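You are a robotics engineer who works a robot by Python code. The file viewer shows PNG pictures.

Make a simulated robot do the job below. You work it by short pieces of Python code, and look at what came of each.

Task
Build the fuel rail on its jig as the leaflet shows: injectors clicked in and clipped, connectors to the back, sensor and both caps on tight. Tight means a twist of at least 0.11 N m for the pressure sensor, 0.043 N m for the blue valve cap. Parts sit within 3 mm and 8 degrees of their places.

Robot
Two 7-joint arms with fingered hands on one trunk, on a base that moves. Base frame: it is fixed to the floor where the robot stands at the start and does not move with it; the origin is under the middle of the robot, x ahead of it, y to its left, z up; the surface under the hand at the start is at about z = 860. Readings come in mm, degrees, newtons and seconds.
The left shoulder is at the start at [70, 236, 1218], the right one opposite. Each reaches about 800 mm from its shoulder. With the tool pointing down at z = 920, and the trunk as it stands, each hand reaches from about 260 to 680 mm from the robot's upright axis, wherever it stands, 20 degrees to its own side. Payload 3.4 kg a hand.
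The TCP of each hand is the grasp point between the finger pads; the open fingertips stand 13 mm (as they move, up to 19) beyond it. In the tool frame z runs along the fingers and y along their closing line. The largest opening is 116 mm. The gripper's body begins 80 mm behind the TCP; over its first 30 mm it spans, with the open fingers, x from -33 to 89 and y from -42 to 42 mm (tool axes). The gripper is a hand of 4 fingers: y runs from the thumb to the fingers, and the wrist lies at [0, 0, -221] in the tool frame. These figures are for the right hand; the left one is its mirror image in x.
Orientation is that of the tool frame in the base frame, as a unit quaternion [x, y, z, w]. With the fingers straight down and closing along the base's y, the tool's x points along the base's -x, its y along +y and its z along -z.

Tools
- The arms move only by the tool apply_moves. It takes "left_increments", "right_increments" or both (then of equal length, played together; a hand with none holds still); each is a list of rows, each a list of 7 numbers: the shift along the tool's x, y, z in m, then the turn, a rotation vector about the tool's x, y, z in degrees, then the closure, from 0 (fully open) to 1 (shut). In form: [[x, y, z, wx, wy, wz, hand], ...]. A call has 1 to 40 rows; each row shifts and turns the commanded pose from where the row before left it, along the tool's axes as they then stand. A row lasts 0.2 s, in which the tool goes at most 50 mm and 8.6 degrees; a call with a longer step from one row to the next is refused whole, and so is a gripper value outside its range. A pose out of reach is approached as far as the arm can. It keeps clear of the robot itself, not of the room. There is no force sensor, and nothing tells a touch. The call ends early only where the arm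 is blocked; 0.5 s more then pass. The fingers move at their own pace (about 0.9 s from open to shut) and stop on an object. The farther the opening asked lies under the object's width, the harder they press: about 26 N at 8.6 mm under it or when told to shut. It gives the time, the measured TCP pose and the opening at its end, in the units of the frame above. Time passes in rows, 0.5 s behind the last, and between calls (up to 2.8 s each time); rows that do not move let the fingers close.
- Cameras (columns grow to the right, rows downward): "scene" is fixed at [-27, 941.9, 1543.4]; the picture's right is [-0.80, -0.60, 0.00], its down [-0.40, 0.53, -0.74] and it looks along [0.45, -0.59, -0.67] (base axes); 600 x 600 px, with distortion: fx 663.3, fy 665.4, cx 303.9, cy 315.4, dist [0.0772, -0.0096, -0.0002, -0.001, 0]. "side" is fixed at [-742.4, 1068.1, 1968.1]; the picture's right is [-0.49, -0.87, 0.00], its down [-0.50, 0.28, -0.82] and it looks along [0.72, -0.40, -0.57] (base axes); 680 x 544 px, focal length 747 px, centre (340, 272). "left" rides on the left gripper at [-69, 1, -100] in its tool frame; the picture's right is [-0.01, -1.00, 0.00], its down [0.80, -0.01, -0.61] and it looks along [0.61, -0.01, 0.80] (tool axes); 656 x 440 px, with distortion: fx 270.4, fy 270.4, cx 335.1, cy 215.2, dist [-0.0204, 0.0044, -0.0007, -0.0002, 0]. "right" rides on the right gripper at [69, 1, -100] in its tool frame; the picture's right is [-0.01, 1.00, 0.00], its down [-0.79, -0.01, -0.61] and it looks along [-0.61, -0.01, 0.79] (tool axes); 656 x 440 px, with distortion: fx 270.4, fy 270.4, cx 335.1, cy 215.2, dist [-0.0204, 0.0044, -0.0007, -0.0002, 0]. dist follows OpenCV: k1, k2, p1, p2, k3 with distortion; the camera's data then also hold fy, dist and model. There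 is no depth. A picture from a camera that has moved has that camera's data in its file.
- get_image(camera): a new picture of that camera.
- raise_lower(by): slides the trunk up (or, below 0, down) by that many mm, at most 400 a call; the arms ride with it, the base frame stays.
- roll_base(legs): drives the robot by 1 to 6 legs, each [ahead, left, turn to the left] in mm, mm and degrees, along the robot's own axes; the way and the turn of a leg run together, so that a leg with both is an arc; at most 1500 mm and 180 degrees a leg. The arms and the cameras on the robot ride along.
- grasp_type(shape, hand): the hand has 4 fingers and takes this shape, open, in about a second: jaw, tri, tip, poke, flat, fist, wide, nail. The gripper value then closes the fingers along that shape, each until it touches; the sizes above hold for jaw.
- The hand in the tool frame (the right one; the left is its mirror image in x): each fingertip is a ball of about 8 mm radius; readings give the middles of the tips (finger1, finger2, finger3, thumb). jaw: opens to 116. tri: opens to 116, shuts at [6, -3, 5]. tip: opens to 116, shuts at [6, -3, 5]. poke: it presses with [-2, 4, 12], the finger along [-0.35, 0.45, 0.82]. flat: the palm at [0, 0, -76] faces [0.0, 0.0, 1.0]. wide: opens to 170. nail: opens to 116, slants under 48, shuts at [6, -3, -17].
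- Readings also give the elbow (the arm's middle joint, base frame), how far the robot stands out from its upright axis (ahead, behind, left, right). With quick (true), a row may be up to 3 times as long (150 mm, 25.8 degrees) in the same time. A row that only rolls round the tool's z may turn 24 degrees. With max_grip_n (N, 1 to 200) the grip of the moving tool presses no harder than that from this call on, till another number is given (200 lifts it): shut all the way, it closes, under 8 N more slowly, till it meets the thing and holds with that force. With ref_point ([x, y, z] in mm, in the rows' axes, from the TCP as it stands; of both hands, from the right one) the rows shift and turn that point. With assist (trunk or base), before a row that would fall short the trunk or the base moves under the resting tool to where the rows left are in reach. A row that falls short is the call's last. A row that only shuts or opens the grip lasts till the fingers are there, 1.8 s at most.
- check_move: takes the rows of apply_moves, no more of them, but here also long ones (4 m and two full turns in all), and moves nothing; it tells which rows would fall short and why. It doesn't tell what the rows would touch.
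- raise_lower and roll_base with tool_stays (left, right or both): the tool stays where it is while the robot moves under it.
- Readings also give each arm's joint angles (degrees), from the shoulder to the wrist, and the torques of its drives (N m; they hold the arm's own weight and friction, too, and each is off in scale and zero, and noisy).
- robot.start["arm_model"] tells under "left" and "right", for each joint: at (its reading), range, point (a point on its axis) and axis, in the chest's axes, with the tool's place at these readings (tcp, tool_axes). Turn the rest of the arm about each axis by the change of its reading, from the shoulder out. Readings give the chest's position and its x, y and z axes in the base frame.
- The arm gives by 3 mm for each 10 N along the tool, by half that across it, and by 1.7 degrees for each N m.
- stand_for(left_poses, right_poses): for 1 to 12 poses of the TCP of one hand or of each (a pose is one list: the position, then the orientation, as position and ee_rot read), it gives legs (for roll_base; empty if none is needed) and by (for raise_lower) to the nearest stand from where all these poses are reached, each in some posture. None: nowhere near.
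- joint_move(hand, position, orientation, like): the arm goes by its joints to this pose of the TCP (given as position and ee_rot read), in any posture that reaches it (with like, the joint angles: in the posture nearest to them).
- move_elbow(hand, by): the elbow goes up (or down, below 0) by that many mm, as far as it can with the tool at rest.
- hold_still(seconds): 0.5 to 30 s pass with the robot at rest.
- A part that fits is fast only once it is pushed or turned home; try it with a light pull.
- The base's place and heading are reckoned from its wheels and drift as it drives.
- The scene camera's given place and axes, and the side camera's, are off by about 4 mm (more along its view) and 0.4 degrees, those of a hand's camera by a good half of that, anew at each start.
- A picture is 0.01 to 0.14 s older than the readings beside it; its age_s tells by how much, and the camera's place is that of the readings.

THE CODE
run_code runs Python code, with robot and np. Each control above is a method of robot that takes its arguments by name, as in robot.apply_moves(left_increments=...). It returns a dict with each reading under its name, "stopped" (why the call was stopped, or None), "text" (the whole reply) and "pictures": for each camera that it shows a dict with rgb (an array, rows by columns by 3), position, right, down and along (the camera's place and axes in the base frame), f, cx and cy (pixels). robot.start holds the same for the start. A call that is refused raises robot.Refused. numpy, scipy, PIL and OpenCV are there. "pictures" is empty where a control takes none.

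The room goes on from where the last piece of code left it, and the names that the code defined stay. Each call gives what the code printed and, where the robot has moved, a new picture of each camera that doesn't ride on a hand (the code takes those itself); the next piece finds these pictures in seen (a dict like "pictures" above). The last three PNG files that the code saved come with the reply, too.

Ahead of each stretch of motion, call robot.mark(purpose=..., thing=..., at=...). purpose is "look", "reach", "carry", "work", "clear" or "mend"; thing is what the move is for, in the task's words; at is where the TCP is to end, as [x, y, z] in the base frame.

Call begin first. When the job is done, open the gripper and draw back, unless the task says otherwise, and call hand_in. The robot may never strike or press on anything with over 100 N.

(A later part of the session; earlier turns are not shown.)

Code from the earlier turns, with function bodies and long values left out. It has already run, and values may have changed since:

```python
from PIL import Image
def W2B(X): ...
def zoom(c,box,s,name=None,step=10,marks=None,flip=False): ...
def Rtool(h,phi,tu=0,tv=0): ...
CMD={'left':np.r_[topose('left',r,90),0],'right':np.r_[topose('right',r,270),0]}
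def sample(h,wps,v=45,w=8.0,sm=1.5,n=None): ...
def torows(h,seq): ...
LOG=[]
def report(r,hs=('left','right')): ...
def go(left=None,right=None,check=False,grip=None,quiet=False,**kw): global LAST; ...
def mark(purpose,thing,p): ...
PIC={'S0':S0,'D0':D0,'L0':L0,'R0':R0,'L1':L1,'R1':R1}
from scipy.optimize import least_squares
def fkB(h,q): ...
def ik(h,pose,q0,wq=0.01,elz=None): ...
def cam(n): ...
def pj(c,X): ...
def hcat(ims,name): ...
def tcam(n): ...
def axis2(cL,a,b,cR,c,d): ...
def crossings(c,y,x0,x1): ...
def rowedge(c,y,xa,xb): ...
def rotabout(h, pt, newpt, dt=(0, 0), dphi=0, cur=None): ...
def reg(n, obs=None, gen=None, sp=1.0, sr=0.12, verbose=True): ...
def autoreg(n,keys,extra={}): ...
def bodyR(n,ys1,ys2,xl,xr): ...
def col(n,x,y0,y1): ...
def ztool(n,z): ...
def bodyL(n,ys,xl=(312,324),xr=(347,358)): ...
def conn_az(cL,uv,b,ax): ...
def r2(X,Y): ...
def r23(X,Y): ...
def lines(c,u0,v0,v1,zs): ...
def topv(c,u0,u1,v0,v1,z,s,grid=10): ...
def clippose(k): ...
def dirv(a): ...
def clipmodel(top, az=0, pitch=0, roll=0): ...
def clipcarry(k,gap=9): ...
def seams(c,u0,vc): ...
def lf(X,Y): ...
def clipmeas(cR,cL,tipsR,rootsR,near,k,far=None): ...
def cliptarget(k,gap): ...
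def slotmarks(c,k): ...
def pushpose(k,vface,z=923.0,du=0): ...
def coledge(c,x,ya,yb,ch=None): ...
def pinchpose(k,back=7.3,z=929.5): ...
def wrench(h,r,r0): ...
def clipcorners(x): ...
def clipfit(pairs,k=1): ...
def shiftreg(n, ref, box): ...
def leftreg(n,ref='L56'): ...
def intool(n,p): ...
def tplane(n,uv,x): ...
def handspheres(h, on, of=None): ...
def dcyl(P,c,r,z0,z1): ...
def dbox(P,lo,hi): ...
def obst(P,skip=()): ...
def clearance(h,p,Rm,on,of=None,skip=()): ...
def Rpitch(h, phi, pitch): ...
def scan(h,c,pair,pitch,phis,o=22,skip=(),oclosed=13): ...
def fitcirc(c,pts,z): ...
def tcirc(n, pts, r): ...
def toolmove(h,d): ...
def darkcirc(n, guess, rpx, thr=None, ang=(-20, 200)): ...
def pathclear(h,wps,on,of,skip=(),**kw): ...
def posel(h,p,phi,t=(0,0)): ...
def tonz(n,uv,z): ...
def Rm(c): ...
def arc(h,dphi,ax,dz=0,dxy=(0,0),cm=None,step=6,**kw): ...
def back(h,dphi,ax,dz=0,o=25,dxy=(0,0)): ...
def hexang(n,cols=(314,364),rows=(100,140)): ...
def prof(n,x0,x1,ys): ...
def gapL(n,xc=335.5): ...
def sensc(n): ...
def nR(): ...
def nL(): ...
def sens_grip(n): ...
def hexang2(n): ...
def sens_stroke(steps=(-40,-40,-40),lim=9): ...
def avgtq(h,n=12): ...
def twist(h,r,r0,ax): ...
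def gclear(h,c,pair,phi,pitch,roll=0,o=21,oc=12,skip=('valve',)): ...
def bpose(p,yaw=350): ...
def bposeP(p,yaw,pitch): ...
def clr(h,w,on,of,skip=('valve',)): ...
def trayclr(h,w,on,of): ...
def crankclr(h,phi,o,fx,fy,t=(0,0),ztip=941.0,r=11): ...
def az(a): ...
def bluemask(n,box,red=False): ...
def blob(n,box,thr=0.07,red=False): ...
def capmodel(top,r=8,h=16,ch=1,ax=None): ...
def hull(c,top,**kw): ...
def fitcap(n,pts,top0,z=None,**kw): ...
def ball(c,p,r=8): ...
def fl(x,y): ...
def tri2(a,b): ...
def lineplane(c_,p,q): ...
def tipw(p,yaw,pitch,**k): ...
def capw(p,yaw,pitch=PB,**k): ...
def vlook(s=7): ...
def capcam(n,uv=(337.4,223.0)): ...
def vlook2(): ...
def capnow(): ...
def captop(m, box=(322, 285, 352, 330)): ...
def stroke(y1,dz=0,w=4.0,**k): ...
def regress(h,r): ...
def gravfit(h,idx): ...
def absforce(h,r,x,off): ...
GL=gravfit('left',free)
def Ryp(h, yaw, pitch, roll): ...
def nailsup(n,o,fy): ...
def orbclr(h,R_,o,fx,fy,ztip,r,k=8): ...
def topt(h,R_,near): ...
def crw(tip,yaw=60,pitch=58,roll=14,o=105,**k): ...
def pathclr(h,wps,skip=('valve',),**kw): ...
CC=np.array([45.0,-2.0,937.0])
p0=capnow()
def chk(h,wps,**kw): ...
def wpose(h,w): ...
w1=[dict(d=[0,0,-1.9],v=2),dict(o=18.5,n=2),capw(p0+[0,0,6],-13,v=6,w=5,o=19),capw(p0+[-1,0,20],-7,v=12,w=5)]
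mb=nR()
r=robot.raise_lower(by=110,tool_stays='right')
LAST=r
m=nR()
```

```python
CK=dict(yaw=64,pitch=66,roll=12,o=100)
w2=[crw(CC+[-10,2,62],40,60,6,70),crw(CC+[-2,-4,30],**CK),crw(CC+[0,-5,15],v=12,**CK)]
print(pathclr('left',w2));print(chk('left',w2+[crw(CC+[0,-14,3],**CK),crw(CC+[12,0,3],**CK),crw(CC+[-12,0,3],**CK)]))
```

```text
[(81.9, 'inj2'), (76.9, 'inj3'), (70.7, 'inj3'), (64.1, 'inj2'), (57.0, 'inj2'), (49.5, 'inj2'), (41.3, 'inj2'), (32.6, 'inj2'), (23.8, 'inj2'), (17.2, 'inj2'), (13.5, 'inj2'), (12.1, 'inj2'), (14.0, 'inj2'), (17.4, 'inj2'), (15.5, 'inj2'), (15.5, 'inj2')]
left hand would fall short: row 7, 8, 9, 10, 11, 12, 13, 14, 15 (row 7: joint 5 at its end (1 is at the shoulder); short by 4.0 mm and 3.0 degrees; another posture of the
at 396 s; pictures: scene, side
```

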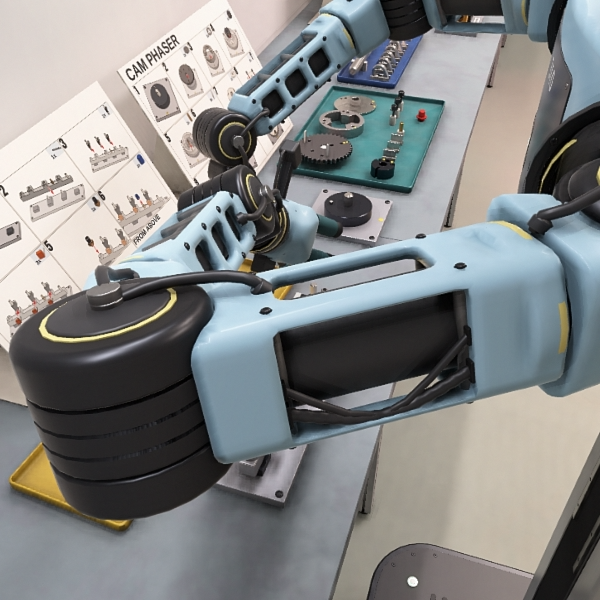

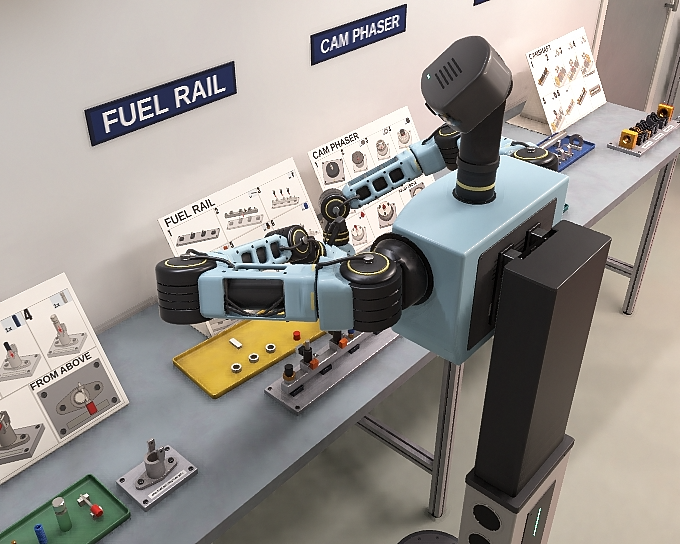

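```python
q0=np.array(LAST['left_joint angles']);print(fkB('left',q0)[2][3])
for ck in (dict(yaw=64,pitch=66,roll=12,o=100),dict(yaw=60,pitch=58,roll=14,o=105),dict(yaw=56,pitch=52,roll=14,o=105)):
    w=crw(CC+[0,0,4],**ck);tg=np.r_[w['p'],w['phi'],w['t']]
    for elz in (1050,1100,1150,1200,1250):
        q,e=ik('left',tg,np.array([50,30,-70,120,-140,50,-30.]),elz=elz);print(ck['pitch'],elz,q.round(),round(e,1),fkB('left',q)[2][3].round())
    w2=[crw(CC+[-10,2,62],40,50,6,70),crw(CC+[-2,-4,30],**ck),crw(CC+[0,-5,15],v=12,**ck)]
    s=sample('left',w2+[crw(CC+[0,-14,3],**ck),crw(CC+[12,0,3],**ck),crw(CC+[-12,0,3],**ck)]);print(robot.check_move(left_increments=torows('left',s))['text'].split('\n')[0])
```

```text
[-396.7   -58.49 1308.12]
66 1050 [  72.  -23. -138.   99. -164.   99.   31.] 20.5 [-119.  -58. 1234.]
66 1100 [  74.  -23. -138.  101. -164.   98.   32.] 17.3 [-120.  -56. 1240.]
66 1150 [  76.  -23. -139.  102. -164.   97.   33.] 13.9 [-120.  -53. 1246.]
66 1200 [  77.  -23. -139.  103. -164.   96.   35.] 11.5 [-120.  -51. 1253.]
66 1250 [  79.  -23. -140.  105. -164.   94.   36.] 12.5 [-120.  -48. 1261.]
left hand would fall short: row 8, 9, 10, 11, 12, 13, 14, 15, 16 (row 8: joint 5 at its end (1 is at the shoulder); short by 7.0 mm and 5.0 degrees; another posture of the arm reaches the last pose; with assist the robot looks for a place from which the rows are in reach)
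58 1050 [  71.  -19. -133.  100. -164.   95.   21.] 17.6 [-135.  -53. 1227.]
58 1100 [  73.  -20. -135.  101. -164.   94.   24.] 14.3 [-132.  -51. 1235.]
58 1150 [  75.  -21. -137.  103. -164.   93.   26.] 10.5 [-129.  -50. 1243.]
58 1200 [  77.  -21. -138.  104. -164.   92.   29.] 6.4 [-126.  -48. 1253.]
58 1250 [  80.  -22. -140.  105. -164.   90.   32.] 1.7 [-123.  -46. 1263.]
left hand would fall short: row 8, 9, 10, 11, 12, 13, 14, 15 (row 8: joint 5 at its end (1 is at the shoulder); short by 8.0 mm and 5.0 degrees; another posture of the arm reaches the last pose; with assist the robot looks for a place from which the rows are in reach)
52 1050 [  68.   -9. -123.  105. -164.   90.    6.] 17.0 [-176.  -45. 1213.]
52 1100 [  70.  -11. -126.  105. -164.   90.   10.] 13.5 [-169.  -42. 1224.]
52 1150 [  73.  -13. -129.  106. -164.   89.   15.] 9.7 [-163.  -39. 1235.]
52 1200 [  76.  -14. -132.  107. -164.   87.   19.] 5.8 [-156.  -37. 1247.]
52 1250 [  80.  -16. -135.  108. -164.   86.   23.] 1.5 [-149.  -35. 1261.]
left hand would fall short: row 8, 9, 10, 11, 12, 13, 14 (row 8: joint 5 at its end (1 is at the shoulder); short by 10.0 mm and 6.0 degrees; another posture of the arm reaches the last pose; with assist the robot looks for a place from which the rows are in reach)
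at 396 s; pictures: scene, side
```

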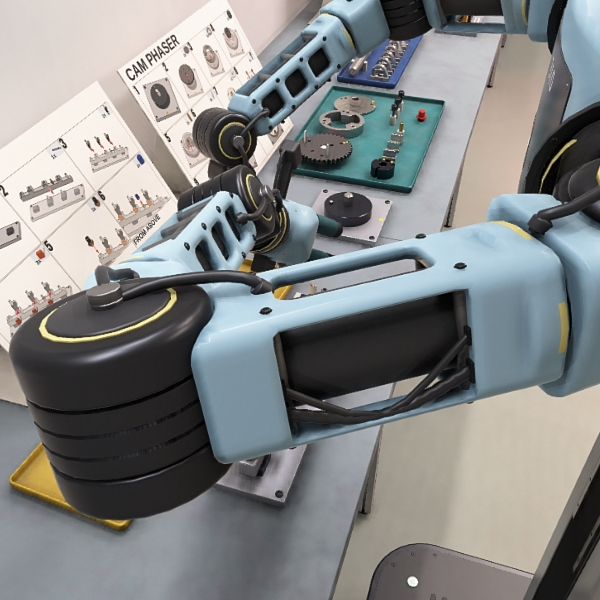

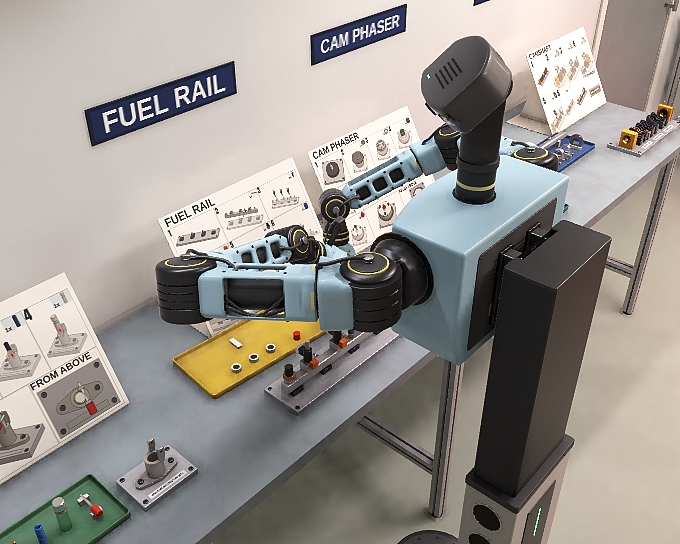

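```python
mark('reach','blue valve cap',[25,-38,955])
r=robot.grasp_type(shape='flat',hand='left');LAST=r;CMD['left'][6]=0
print(r['left_fingertips'],r['left_grip_width'],r['left_shape'])
n=nL();Image.fromarray(PIC[n]['rgb'][::-1,::-1]).resize((1312,880),Image.LANCZOS).save('b.png')
```

```text
[[-18.6, 30.5, 14.8], [18.3, 11.1, 13.3], [19.3, -11.5, 12.8], [-18.4, 18.8, 3.1]] 0.0 flat
at 397 s; pictures: scene, side, b.png
```

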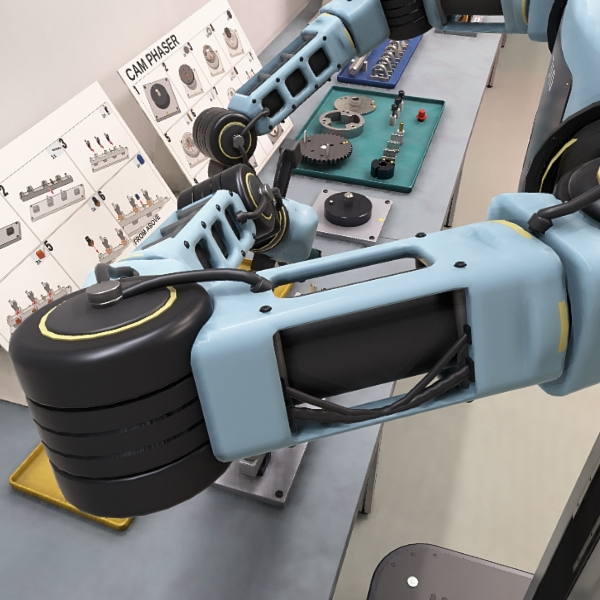

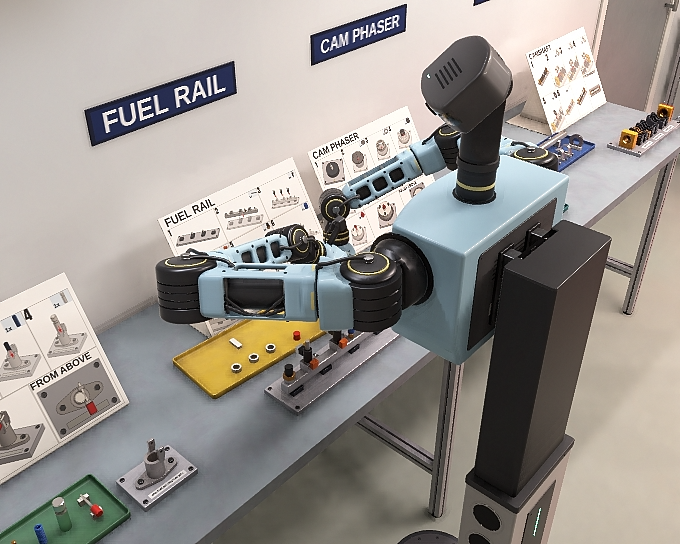

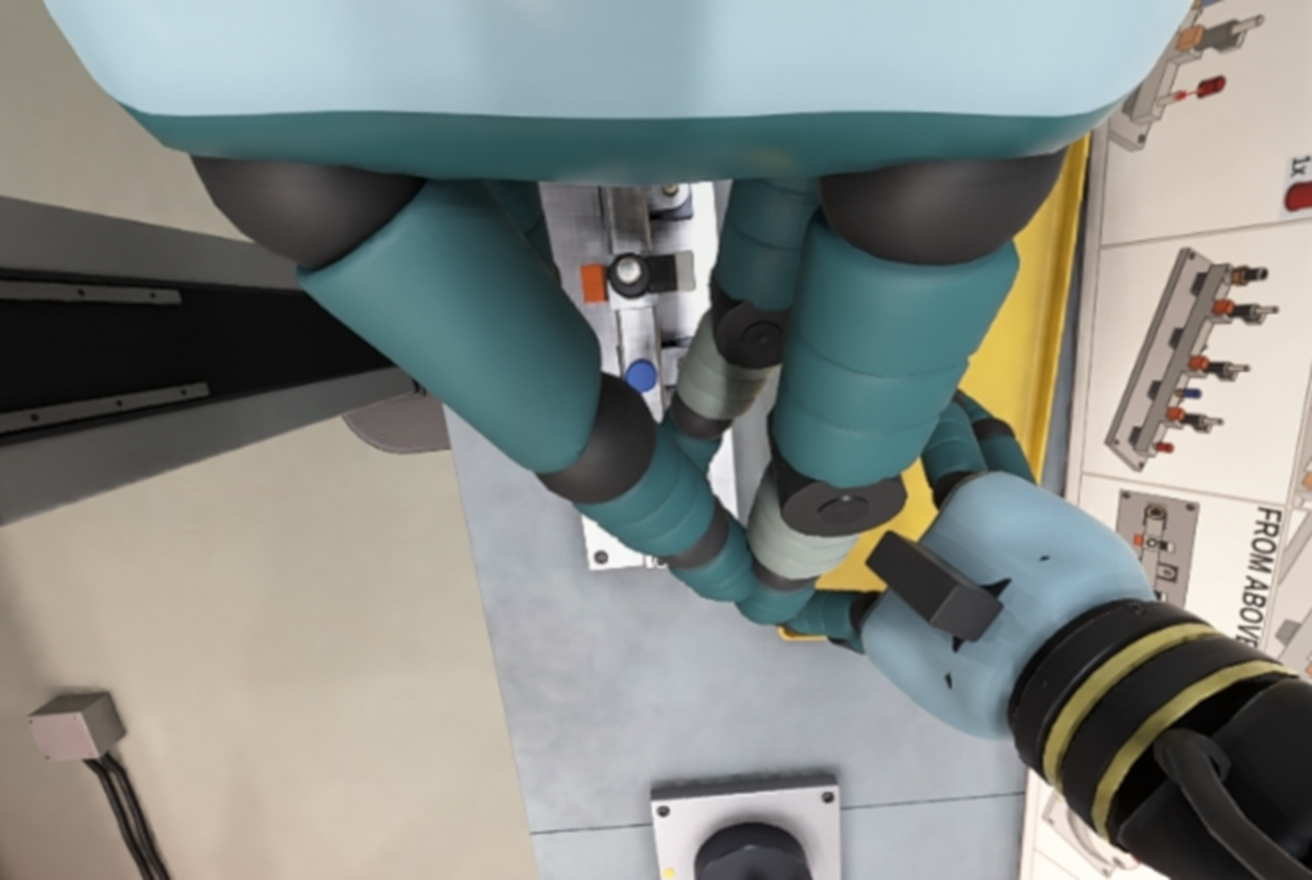

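```python
def flatspheres():
    P=[];Rr=[]
    for J in ([[-19,30.5,14.5],[-19,32.5,-4],[-19,33,-32],[-19,26.5,-81]],[[-19,18.8,3],[-19,7,-12],[-19,-6,-36],[-19,-26.5,-81]],[[19,11,13],[19,16,-5],[19,22,-32],[19,26.5,-81]],[[19,-11.5,13],[19,-16,-5],[19,-22,-32],[19,-26.5,-81]]):
        J=np.array(J,float);rj=[8.5,9,10.5,12]
        for i in range(3):
            for f in np.linspace(0,1,7): P.append(J[i]*(1-f)+J[i+1]*f);Rr.append(rj[i]*(1-f)+rj[i+1]*f)
    P0,R0_=handspheres('left',50,50);return np.r_[P,P0[84:]],np.r_[Rr,R0_[84:]]
FP,FR=flatspheres();F1=np.array([-19,30.5,14.6])
def fclr(p,R_):
    D_=obst(FP@R_.T+p,('valve',));k=min(D_,key=lambda k:(D_[k]-FR).min());return round(float((D_[k]-FR).min()),1),k
def fw(tip,yaw=35,pitch=0.001,roll=10,**k):
    R_=Ryp('left',yaw,pitch,roll);ph,t=topt('left',R_,yaw);return dict(p=np.asarray(tip,float)-R_@F1,phi=ph,t=t,**k)
for yaw in (10,20,30,40,50,60):
    print(yaw,min(fclr(fw(np.array([46.8,-2.5,940])+az(a)*10,yaw)['p'],Ryp('left',yaw,0,10)) for a in range(0,360,30)))
w2=[fw(CC+[0,-6,70],30,10,8),fw(CC+[0,-4,15],35,v=20)]
print([fclr(q[:3],Rtool('left',*q[3:6]))[0] for q in sample('left',w2)]);print(chk('left',w2+[fw(CC+[0,-14,3]),fw(CC+[12,0,3]),fw(CC+[0,12,3])]),w2[-1])
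```

```text
10 (-5.3, 'clip2')
20 (-4.4, 'clip2')
30 (1.0, 'clip2')
40 (7.3, 'inj3')
50 (2.7, 'inj3')
60 (-2.0, 'inj3')
[74.0, 68.8, 60.6, 52.1, 44.9, 39.4, 36.0, 35.0, 33.3, 30.7, 22.9, 19.4]
every row is in reach {'p': array([ 48.12, -43.58, 961.08]), 'phi': np.float64(34.99991251133647), 't': array([8.19, 5.73]), 'v': 20}
at 397 s; pictures: scene, side
```

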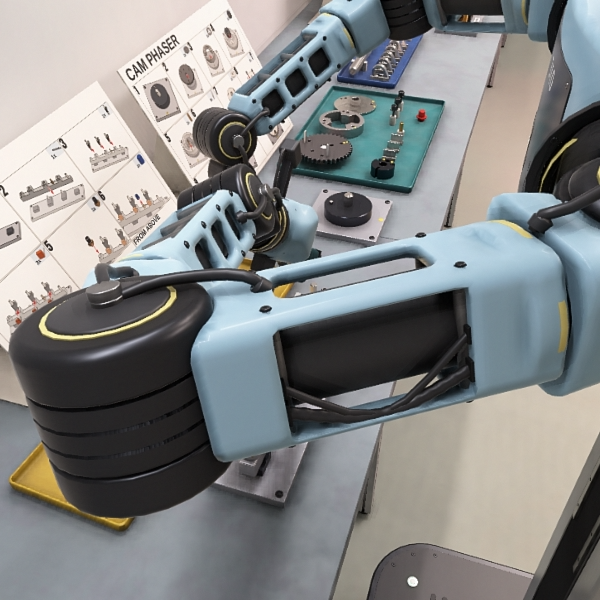

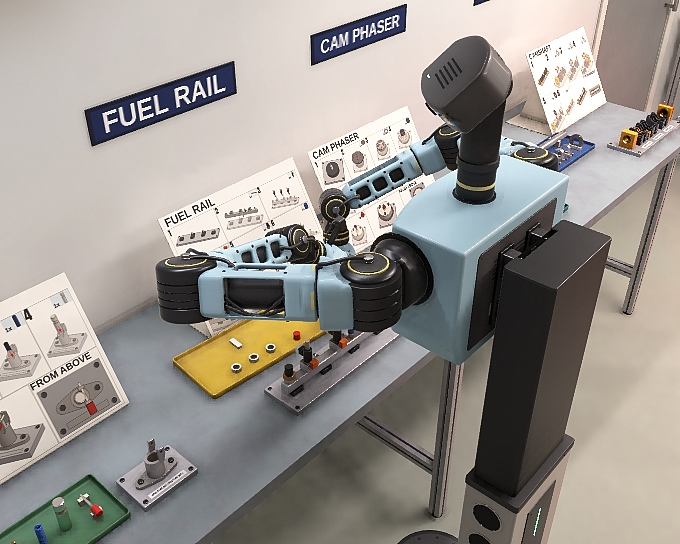

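```python
FY=39
w2=[fw(CC+[0,-6,70],32,10,8),fw(CC+az(215)*8+[0,0,16],FY,v=20)]
mark('reach','blue valve cap',w2[-1]['p'])
r=go(left=w2)
n=nL();m=nR();print(n,m,r['left_fingertips'])
c=cam(n);c2=cam(m)
def tipcam(n,off=None):
    # fingertip from the camera's own pose
    c_=cam(n);t_=tcam(n);Rc=np.array([c_['right'],c_['down'],c_['along']]).T;Rt=np.array([t_['right'],t_['down'],t_['along']]).T
    return W2B(c_['position']+Rc@Rt.T@((F1 if off is None else np.asarray(off))-t_['position']))
tp=tipcam(n);print(tp,pj(c,tp))
zoom(c,(190,90,360,260),5,'a.png',flip=True,marks=[ball(c,tp),hull(c,CC,r=7.6)])
zoom(c2,(295,255,375,345),10,'b.png',flip=True,marks=[ball(c2,tp),hull(c2,CC,r=7.6)])
```

```text
left meas [ 44.61 -45.82 961.    38.8    7.59   6.45] m-cmd [ 0.43 -1.96 -1.08 -0.2  -0.18  0.15] open 0.0 
   q [97.3, -8.7, -121.3, 103.2, -95.6, 65.6, -29.0] tq [9.07, -0.22, 4.2, 0.07, -0.21, 0.06, -0.11]
t 399.4 stopped None chest [15.5, 357.7, 1327.3]
L121 R156 [[-18.6, 30.5, 14.8], [19.6, 9.6, 13.6], [19.5, -9.9, 13.3], [-18.4, 18.8, 3.1]]
[ 38.05  -8.22 951.18] [271.64 142.85]
at 399 s; pictures: scene, side, a.png, b.png
```

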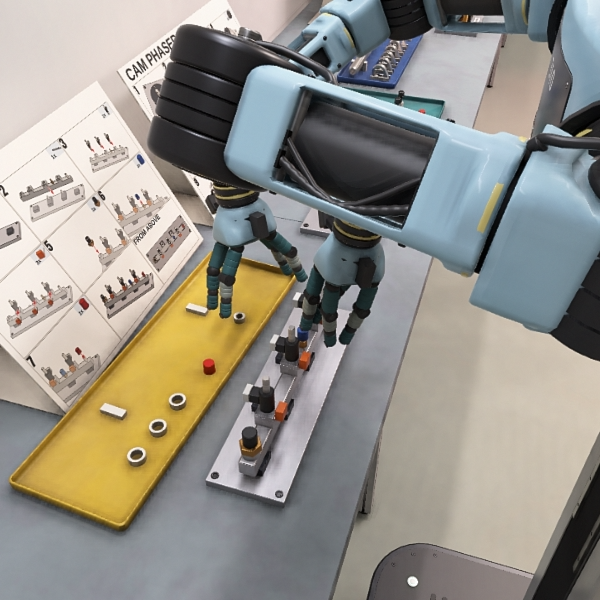

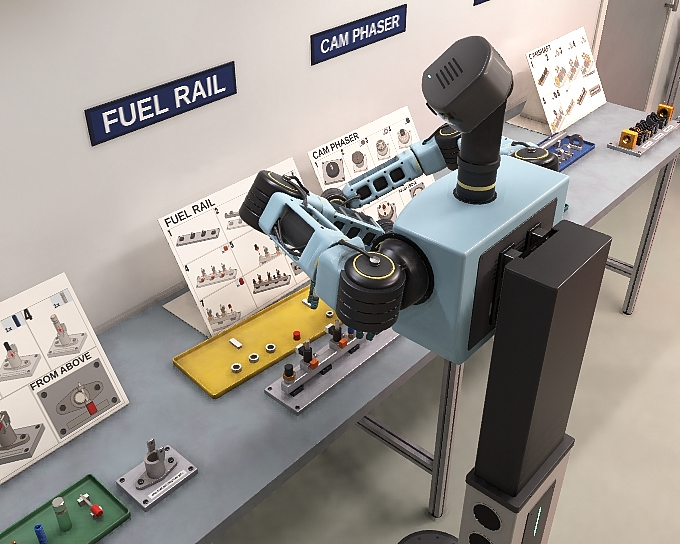

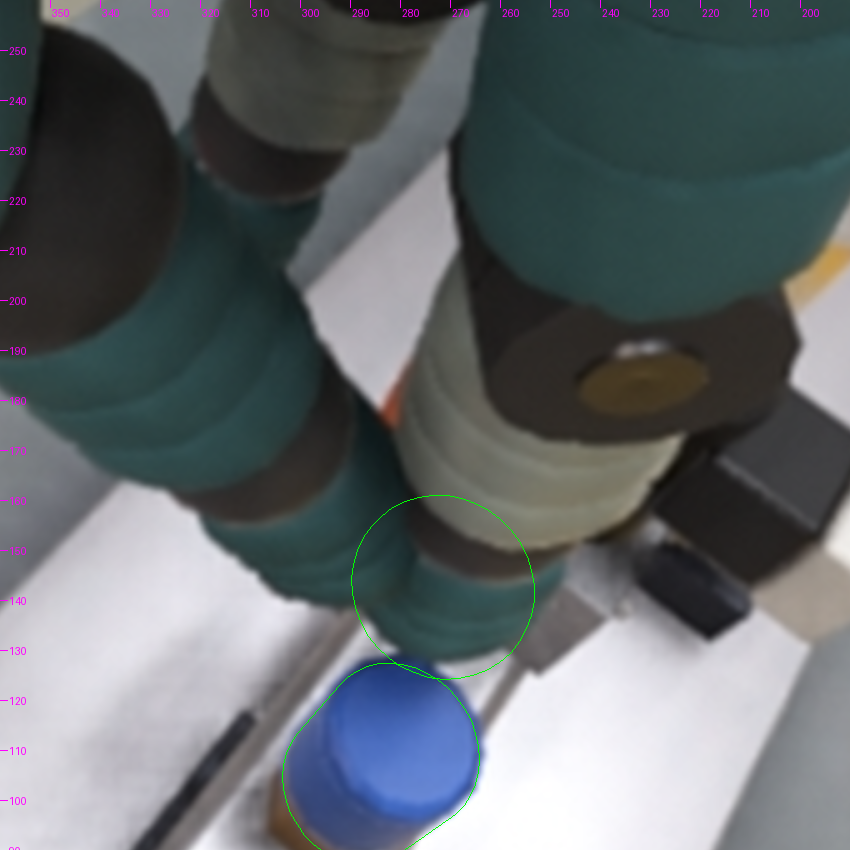

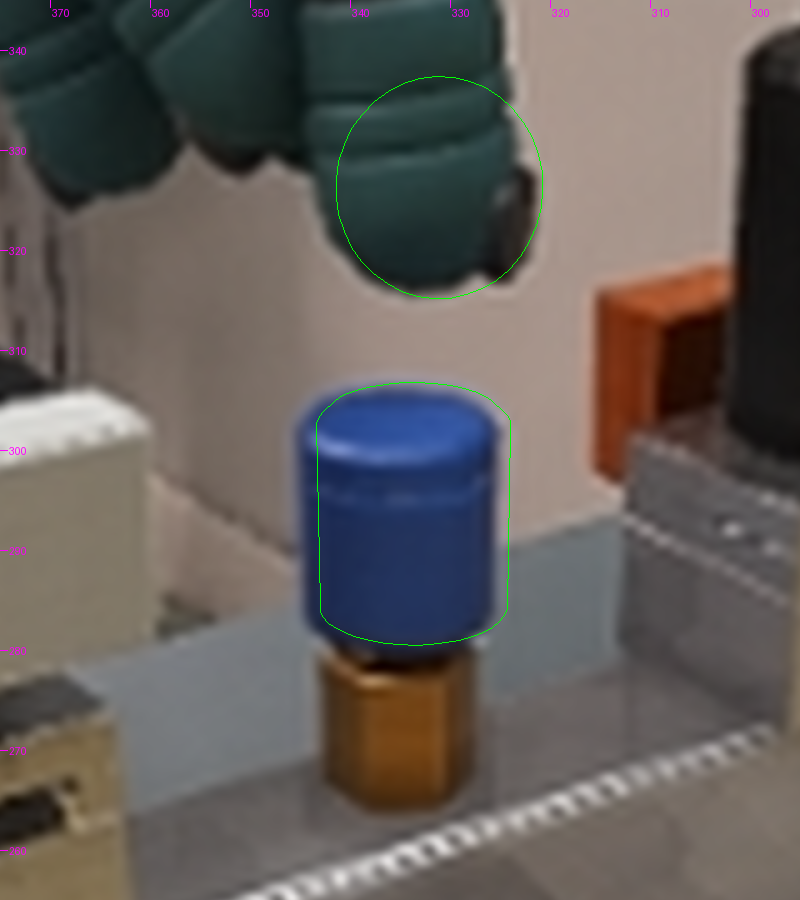

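```python
OC=np.array([46.05,0.35,0.]);ST=dict(th=215.,z=943.2,rho=8.0)
def orbit(deg,dz,rho=None,step=20,n=1):
    k=int(round(deg/step));out=[];r1=ST['rho'] if rho is None else rho
    for i in range(1,k+1):
        rr_=ST['rho']+(r1-ST['rho'])*min(1,i/3)
        out.append(fw(OC+az(ST['th']-step*i)*rr_+[0,0,ST['z']+dz*i/k],FY,n=n))
    ST['th']-=deg;ST['z']+=dz;ST['rho']=r1;return out
RF=LAST
wl=[fw(OC+az(215)*8+[0,0,947],FY,v=5),fw(OC+az(215)*8+[0,0,943.2],FY,v=2)]+orbit(360,-0.9)
mark('work','blue valve cap',wl[-1]['p'])
r=go(left=wl,sm=0.8)
def prof(m,x0=331,x1=340):
    a=PIC[m]['rgb'].astype(float)[:,x0:x1].mean(1);y=np.arange(258,312)
    return a[258:312]
def cklook(ref='R156'):
    n=nL();m=nR();print(n,m,LAST['left_fingertips'],'tip',tipcam(n),wrench('left',LAST,RF))
    hcat([zoom(cam(ref),(315,255,360,325),10,flip=True),zoom(cam(m),(315,255,360,325),10,flip=True),zoom(cam(n),(240,90,320,180),7,flip=True)],'b.png');return n,m
n,m=cklook()
```

```text
left meas [ 45.89 -44.25 952.2   38.55   8.05   6.26] m-cmd [ 0.66 -2.74  0.82 -0.45  0.28 -0.03] open 0.0 
   q [93.7, -7.8, -120.7, 102.1, -99.1, 67.3, -29.3] tq [9.23, 0.81, 2.76, 0.46, 0.02, 0.4, -0.1]
t 404.5 stopped None chest [15.0, 357.3, 1327.5]
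L122 R157 [[-18.6, 30.5, 14.8], [19.6, 9.6, 13.6], [19.5, -9.9, 13.3], [-18.2, 20.5, 2.0]] tip [ 40.84  -8.46 942.63] (array([-2.32, -0.08, -1.64]), array([-0.02, -0.05,  0.  ]))
at 404 s; pictures: scene, side, b.png
```

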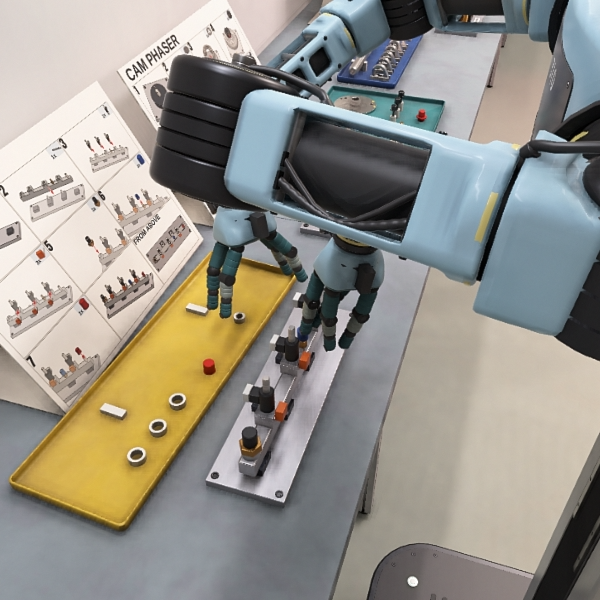

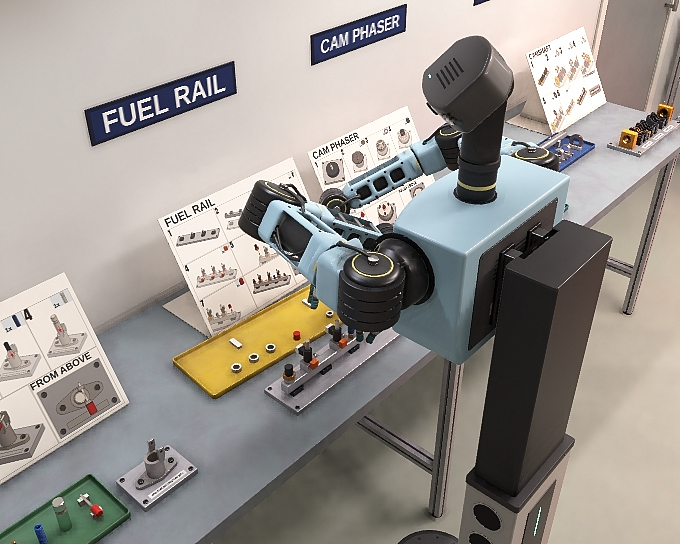

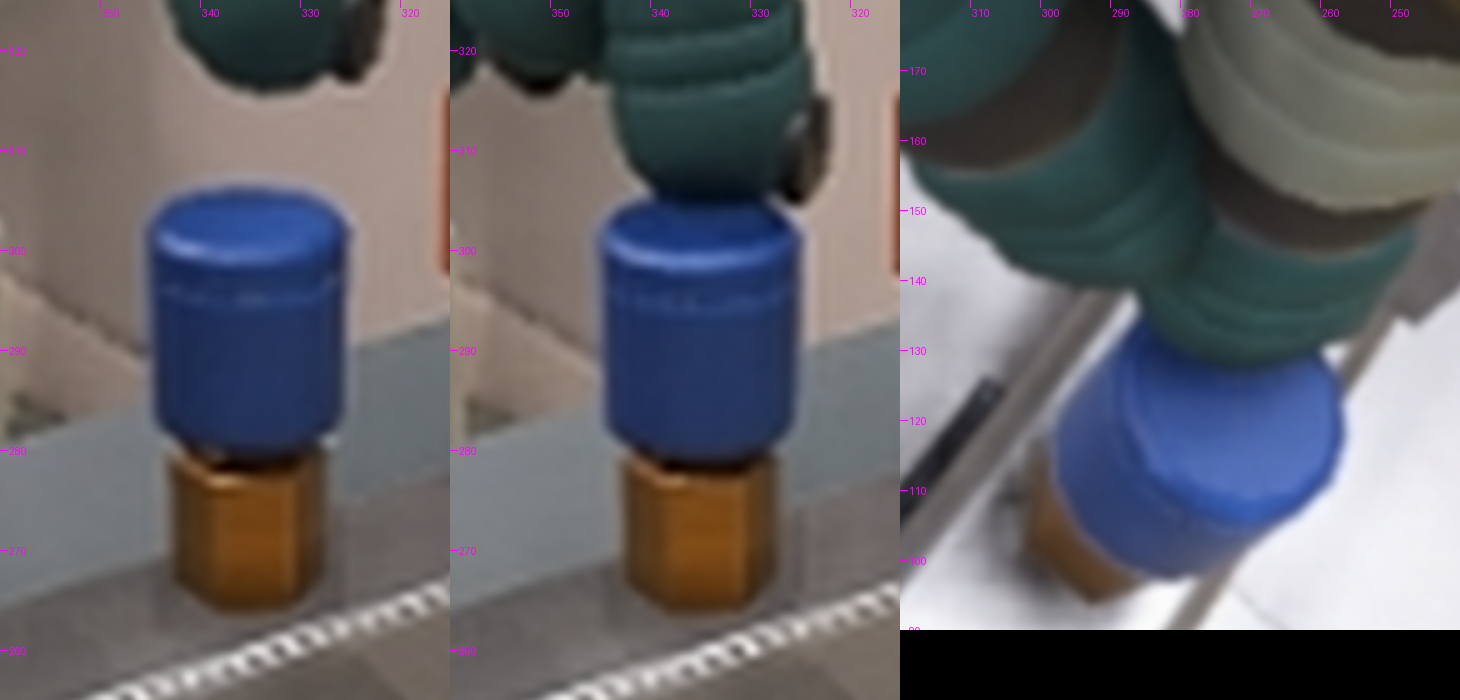

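```python
def vshift(m,ref,box,ch=None):
    x0,y0,x1,y1=box;A=PIC[ref]['rgb'].astype(np.float32);B=PIC[m]['rgb'].astype(np.float32)
    a=A[y0:y1,x0:x1];a=a-a.mean((0,1));gx,gy=np.meshgrid(np.arange(x0,x1,dtype=np.float32),np.arange(y0,y1,dtype=np.float32))
    def f(s):
        from scipy.ndimage import map_coordinates
        b=np.stack([map_coordinates(B[y0-12:y1+12,x0-12:x1+12,k],[gy-y0+12+s[1],gx-x0+12+s[0]],order=3) for k in range(3)],-1);b=b-b.mean((0,1));g=(a*b).sum()/(b*b).sum();return (a-g*b).ravel()
    best=min((least_squares(f,[0,y_],diff_step=None,x_scale=1,jac=lambda s:np.array([(f(s+e*.05)-f(s-e*.05))/.1 for e in np.eye(2)]).T) for y_ in (0,-2,-4)),key=lambda s:s.cost);return best.x
def gap(m,ref='R156'):
    h=vshift(m,ref,(325,260,347,273));c_=vshift(m,ref,(324,293,347,301));print(m,'hex',h.round(2),'cap',c_.round(2),'down mm',round((h[1]-c_[1])/1.2,2))
for k in ('R155','R157'): gap(k)
print(absforce('left',LOG[-2][1],GL,F1),absforce('left',LAST,GL,F1))
```

```text
R155 hex [ 0.62 -0.26] cap [0.95 0.23] down mm -0.41
R157 hex [-0.56 -0.03] cap [-0.38 -0.68] down mm 0.54
(array([ 0.2,  0.8, -1.7]), array([ 0.01, -0.  ,  0.01])) (array([-1.9,  1.2, -4. ]), array([ 0.  , -0.  , -0.01]))
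at 404 s; pictures: none, as the robot has not moved
```

```python
wl=orbit(60,-0.9,rho=8.5)+orbit(660,-1.3)
mark('work','blue valve cap',wl[-1]['p'])
r=go(left=wl,sm=0.8)
n,m=cklook('R157');gap(m,'R157');print(absforce('left',LAST,GL,F1))
```

```text
left meas [ 47.3  -46.31 950.1   38.44   8.21   6.28] m-cmd [ 2.48 -4.52  0.92 -0.56  0.44 -0.01] open 0.0 
   q [93.3, -8.1, -120.8, 101.9, -99.5, 67.4, -29.0] tq [8.55, 1.33, 1.58, -0.43, 0.0, 0.58, -0.11]
t 412.2 stopped None chest [14.8, 356.3, 1327.5]
L123 R158 [[-19.0, 30.8, 15.3], [19.6, 9.6, 13.6], [19.5, -9.9, 13.3], [-17.9, 21.5, 2.3]] tip [ 41.33  -9.61 942.39] (array([-3.18,  1.44, -5.24]), array([-0.11, -0.01,  0.02]))
R158 hex [-1.09 -0.02] cap [-0.36 -1.62] down mm 1.33
(array([-2.9,  2.9, -7.8]), array([-0.01,  0.01, -0.03]))
at 412 s; pictures: scene, side, b.png
```

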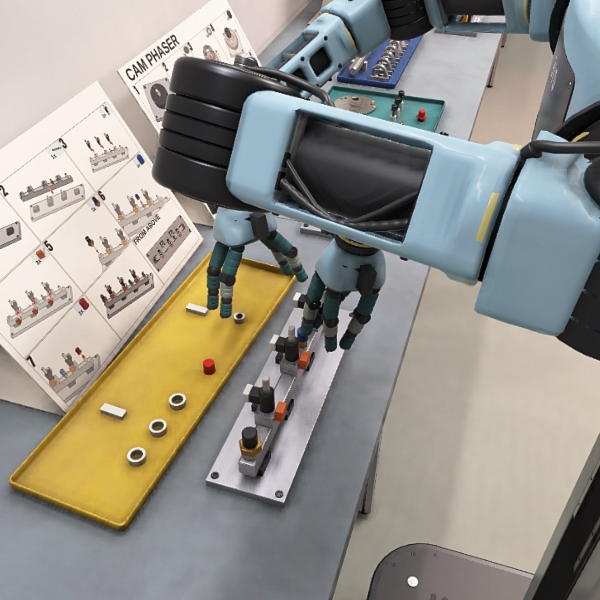

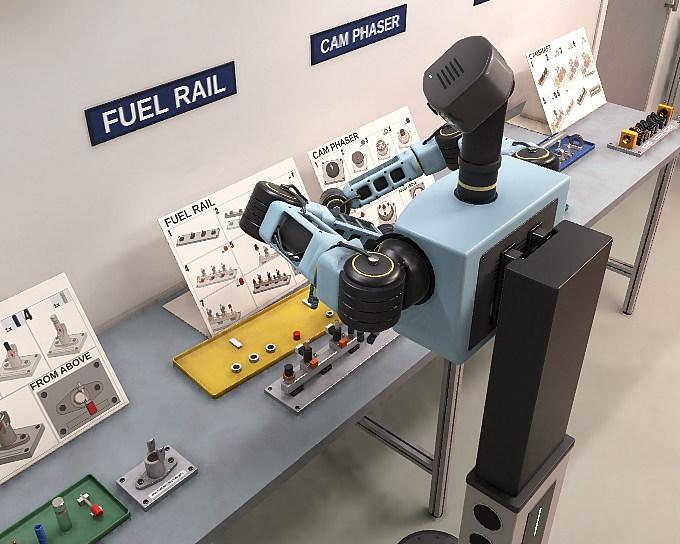

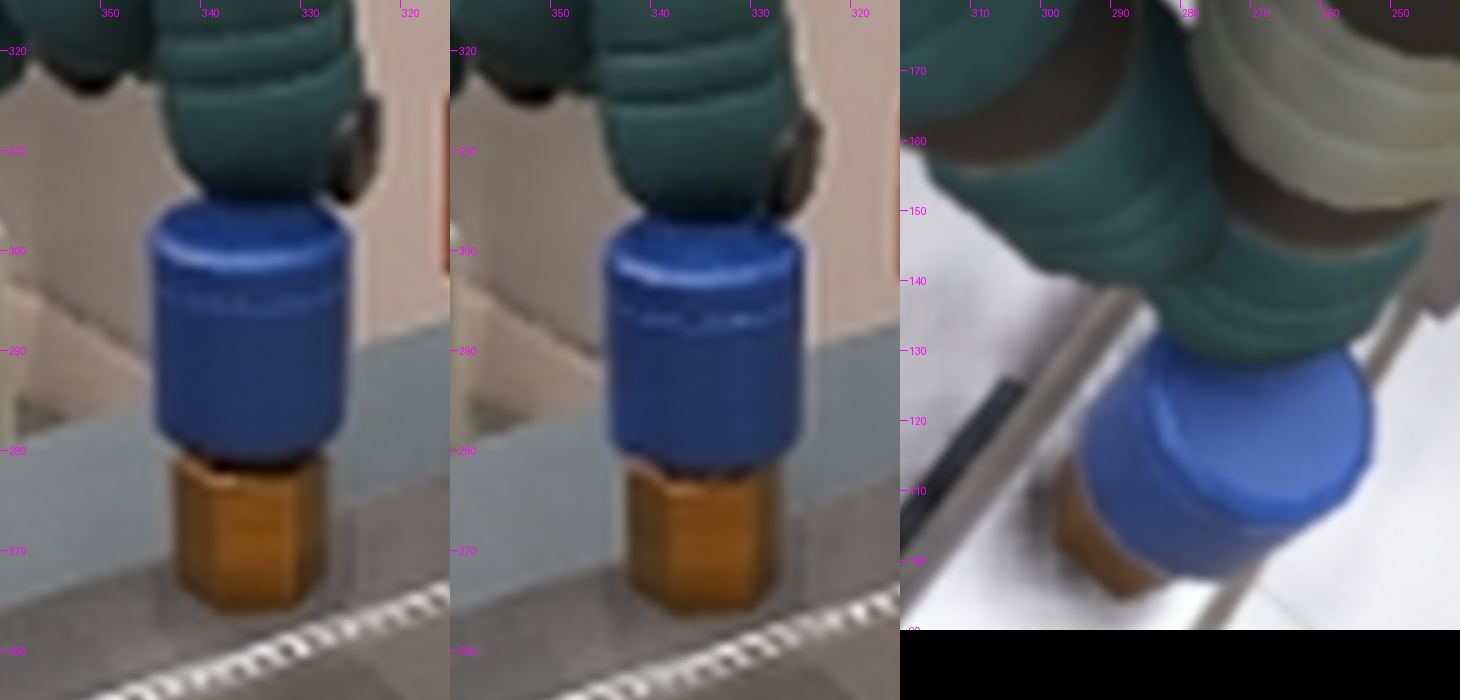

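```python
wl=orbit(160,0.1)+orbit(400,-0.7)
mark('work','blue valve cap',wl[-1]['p'])
r=go(left=wl,sm=0.8)
n,m=cklook('R158');gap(m,'R158');print(absforce('left',LAST,GL,F1),ST)
```

```text
left meas [ 61.34 -35.46 948.8   38.66   7.89   6.24] m-cmd [ 1.35 -0.74  0.22 -0.34  0.12 -0.05] open 0.0 
   q [92.1, -10.1, -120.1, 97.1, -98.1, 68.0, -31.7] tq [7.4, -1.52, 4.45, 1.07, 0.58, -0.1, -0.13]
t 418.4 stopped None chest [16.4, 356.8, 1328.2]
L124 R159 [[-19.1, 32.7, 15.0], [19.6, 9.6, 13.6], [19.5, -9.9, 13.3], [-17.8, 22.4, 0.7]] tip [ 54.96   0.87 940.7 ] (array([-0.32, -3.49,  0.01]), array([-0.07,  0.04,  0.  ]))
R159 hex [0.41 0.76] cap [ 0.75 -4.45] down mm 4.35
(array([-0.4, -2.5, -2.6]), array([-0.01,  0.01, -0.01])) {'th': -1425.0, 'z': 939.5000000000001, 'rho': 8.5}
at 418 s; pictures: scene, side, b.png
```

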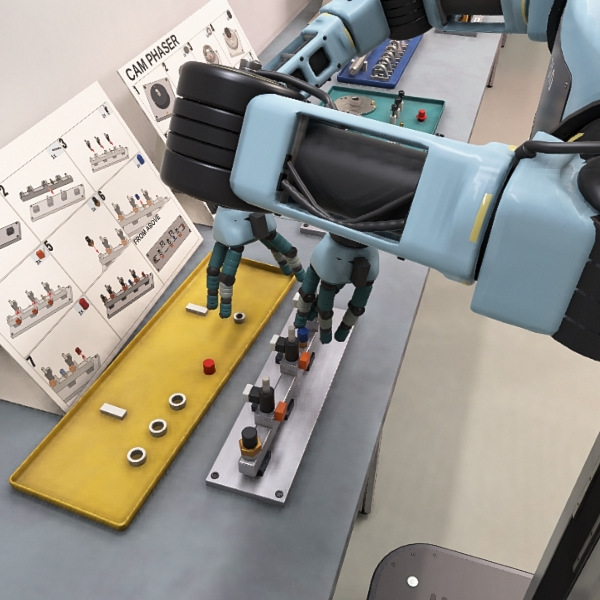

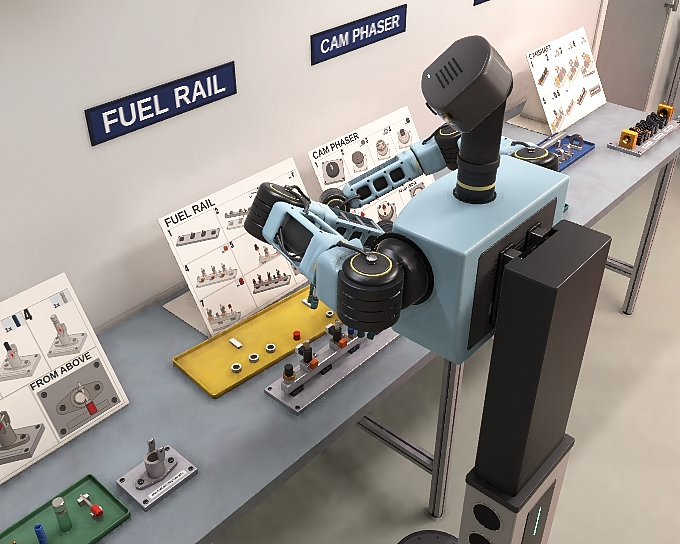

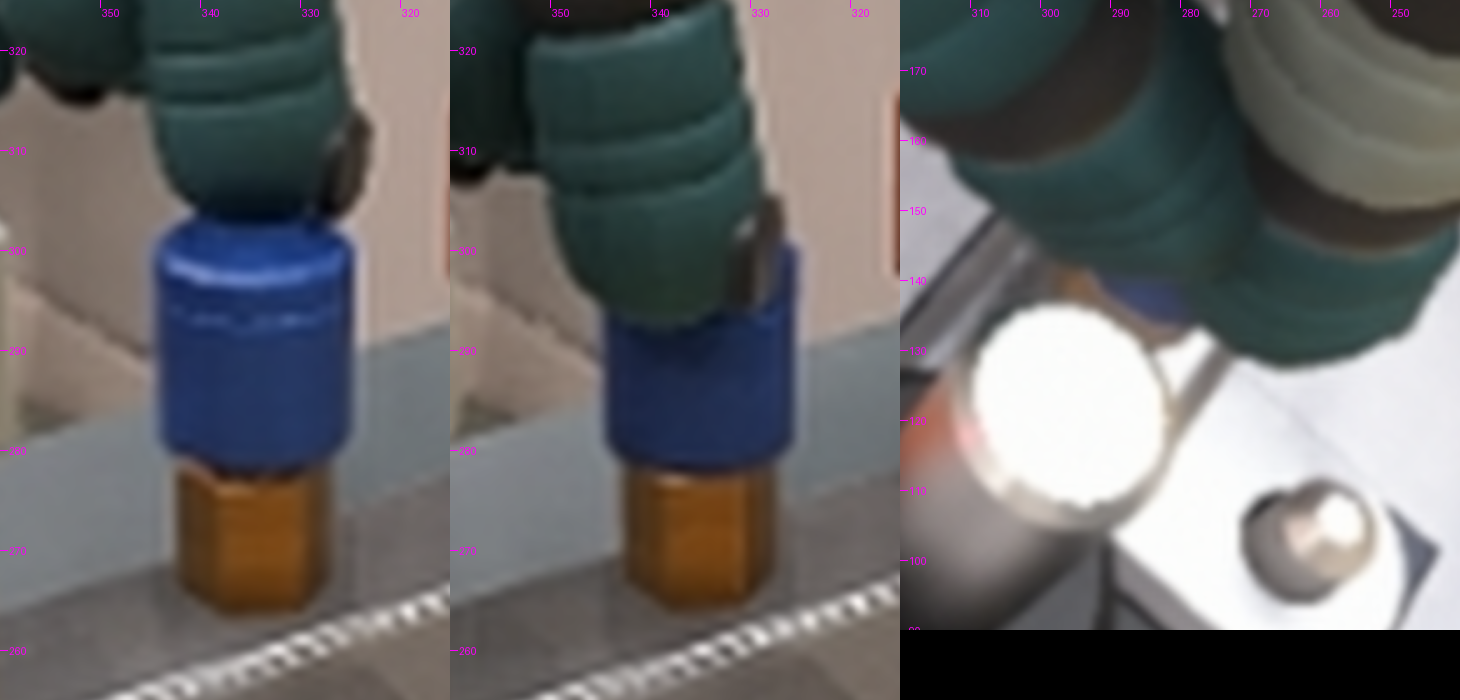

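```python
wl=orbit(60,-0.5)+orbit(120,-0.7)
mark('work','blue valve cap',wl[-1]['p'])
r=go(left=wl,sm=0.8)
n,m=cklook('R158');gap(m,'R158');print(absforce('left',LAST,GL,F1),ST)
def capbot(m):
    a=PIC[m]['rgb'].astype(float);h=vshift(m,'R156',(325,260,347,273));x=int(round(335+h[0]));s=(a[...,2]-a[...,0])[268:288,x-3:x+3].mean(1)
    lo,hi=s[2:6].mean(),s[14:18].mean();f=np.clip((s-lo)/(hi-lo),0,1);return round(268+6+(1-f[6:14]).sum()-h[1],2),h.round(2)
for k in ('R155','R156','R157','R158','R159',m): print(k,capbot(k))
```

```text
left meas [ 46.15 -43.49 950.4   38.3    8.19   6.02] m-cmd [ 2.57 -4.37  3.02 -0.7   0.42 -0.27] open 0.0 
   q [93.1, -7.7, -120.9, 101.6, -99.8, 67.3, -29.5] tq [8.57, 1.81, 0.01, -0.13, 0.11, 0.79, -0.07]
t 420.8 stopped None chest [14.3, 356.5, 1327.6]
L125 R160 [[-18.9, 31.1, 14.6], [19.6, 9.6, 13.6], [19.5, -9.9, 13.3], [-17.6, 21.2, 2.1]] tip [ 41.77  -7.64 940.07] (array([-4.79,  1.57, -8.06]), array([-0.07, -0.05,  0.04]))
R160 hex [-0.06  0.01] cap [-0.17 -1.49] down mm 1.24
(array([ -4.4,   3.5, -10.3]), array([-0.  ,  0.  , -0.03])) {'th': -1605.0, 'z': 938.3000000000001, 'rho': 8.5}
R155 (np.float64(279.68), array([ 0.62, -0.26]))
R156 (np.float64(279.15), array([0., 0.]))
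R157 (np.float64(278.81), array([-0.56, -0.03]))
R158 (np.float64(278.68), array([ 0.09, -0.71]))
R159 (np.float64(277.98), array([ 0.4 , -0.06]))
R160 (np.float64(277.85), array([ 0.03, -0.7 ]))
at 421 s; pictures: scene, side, b.png
```

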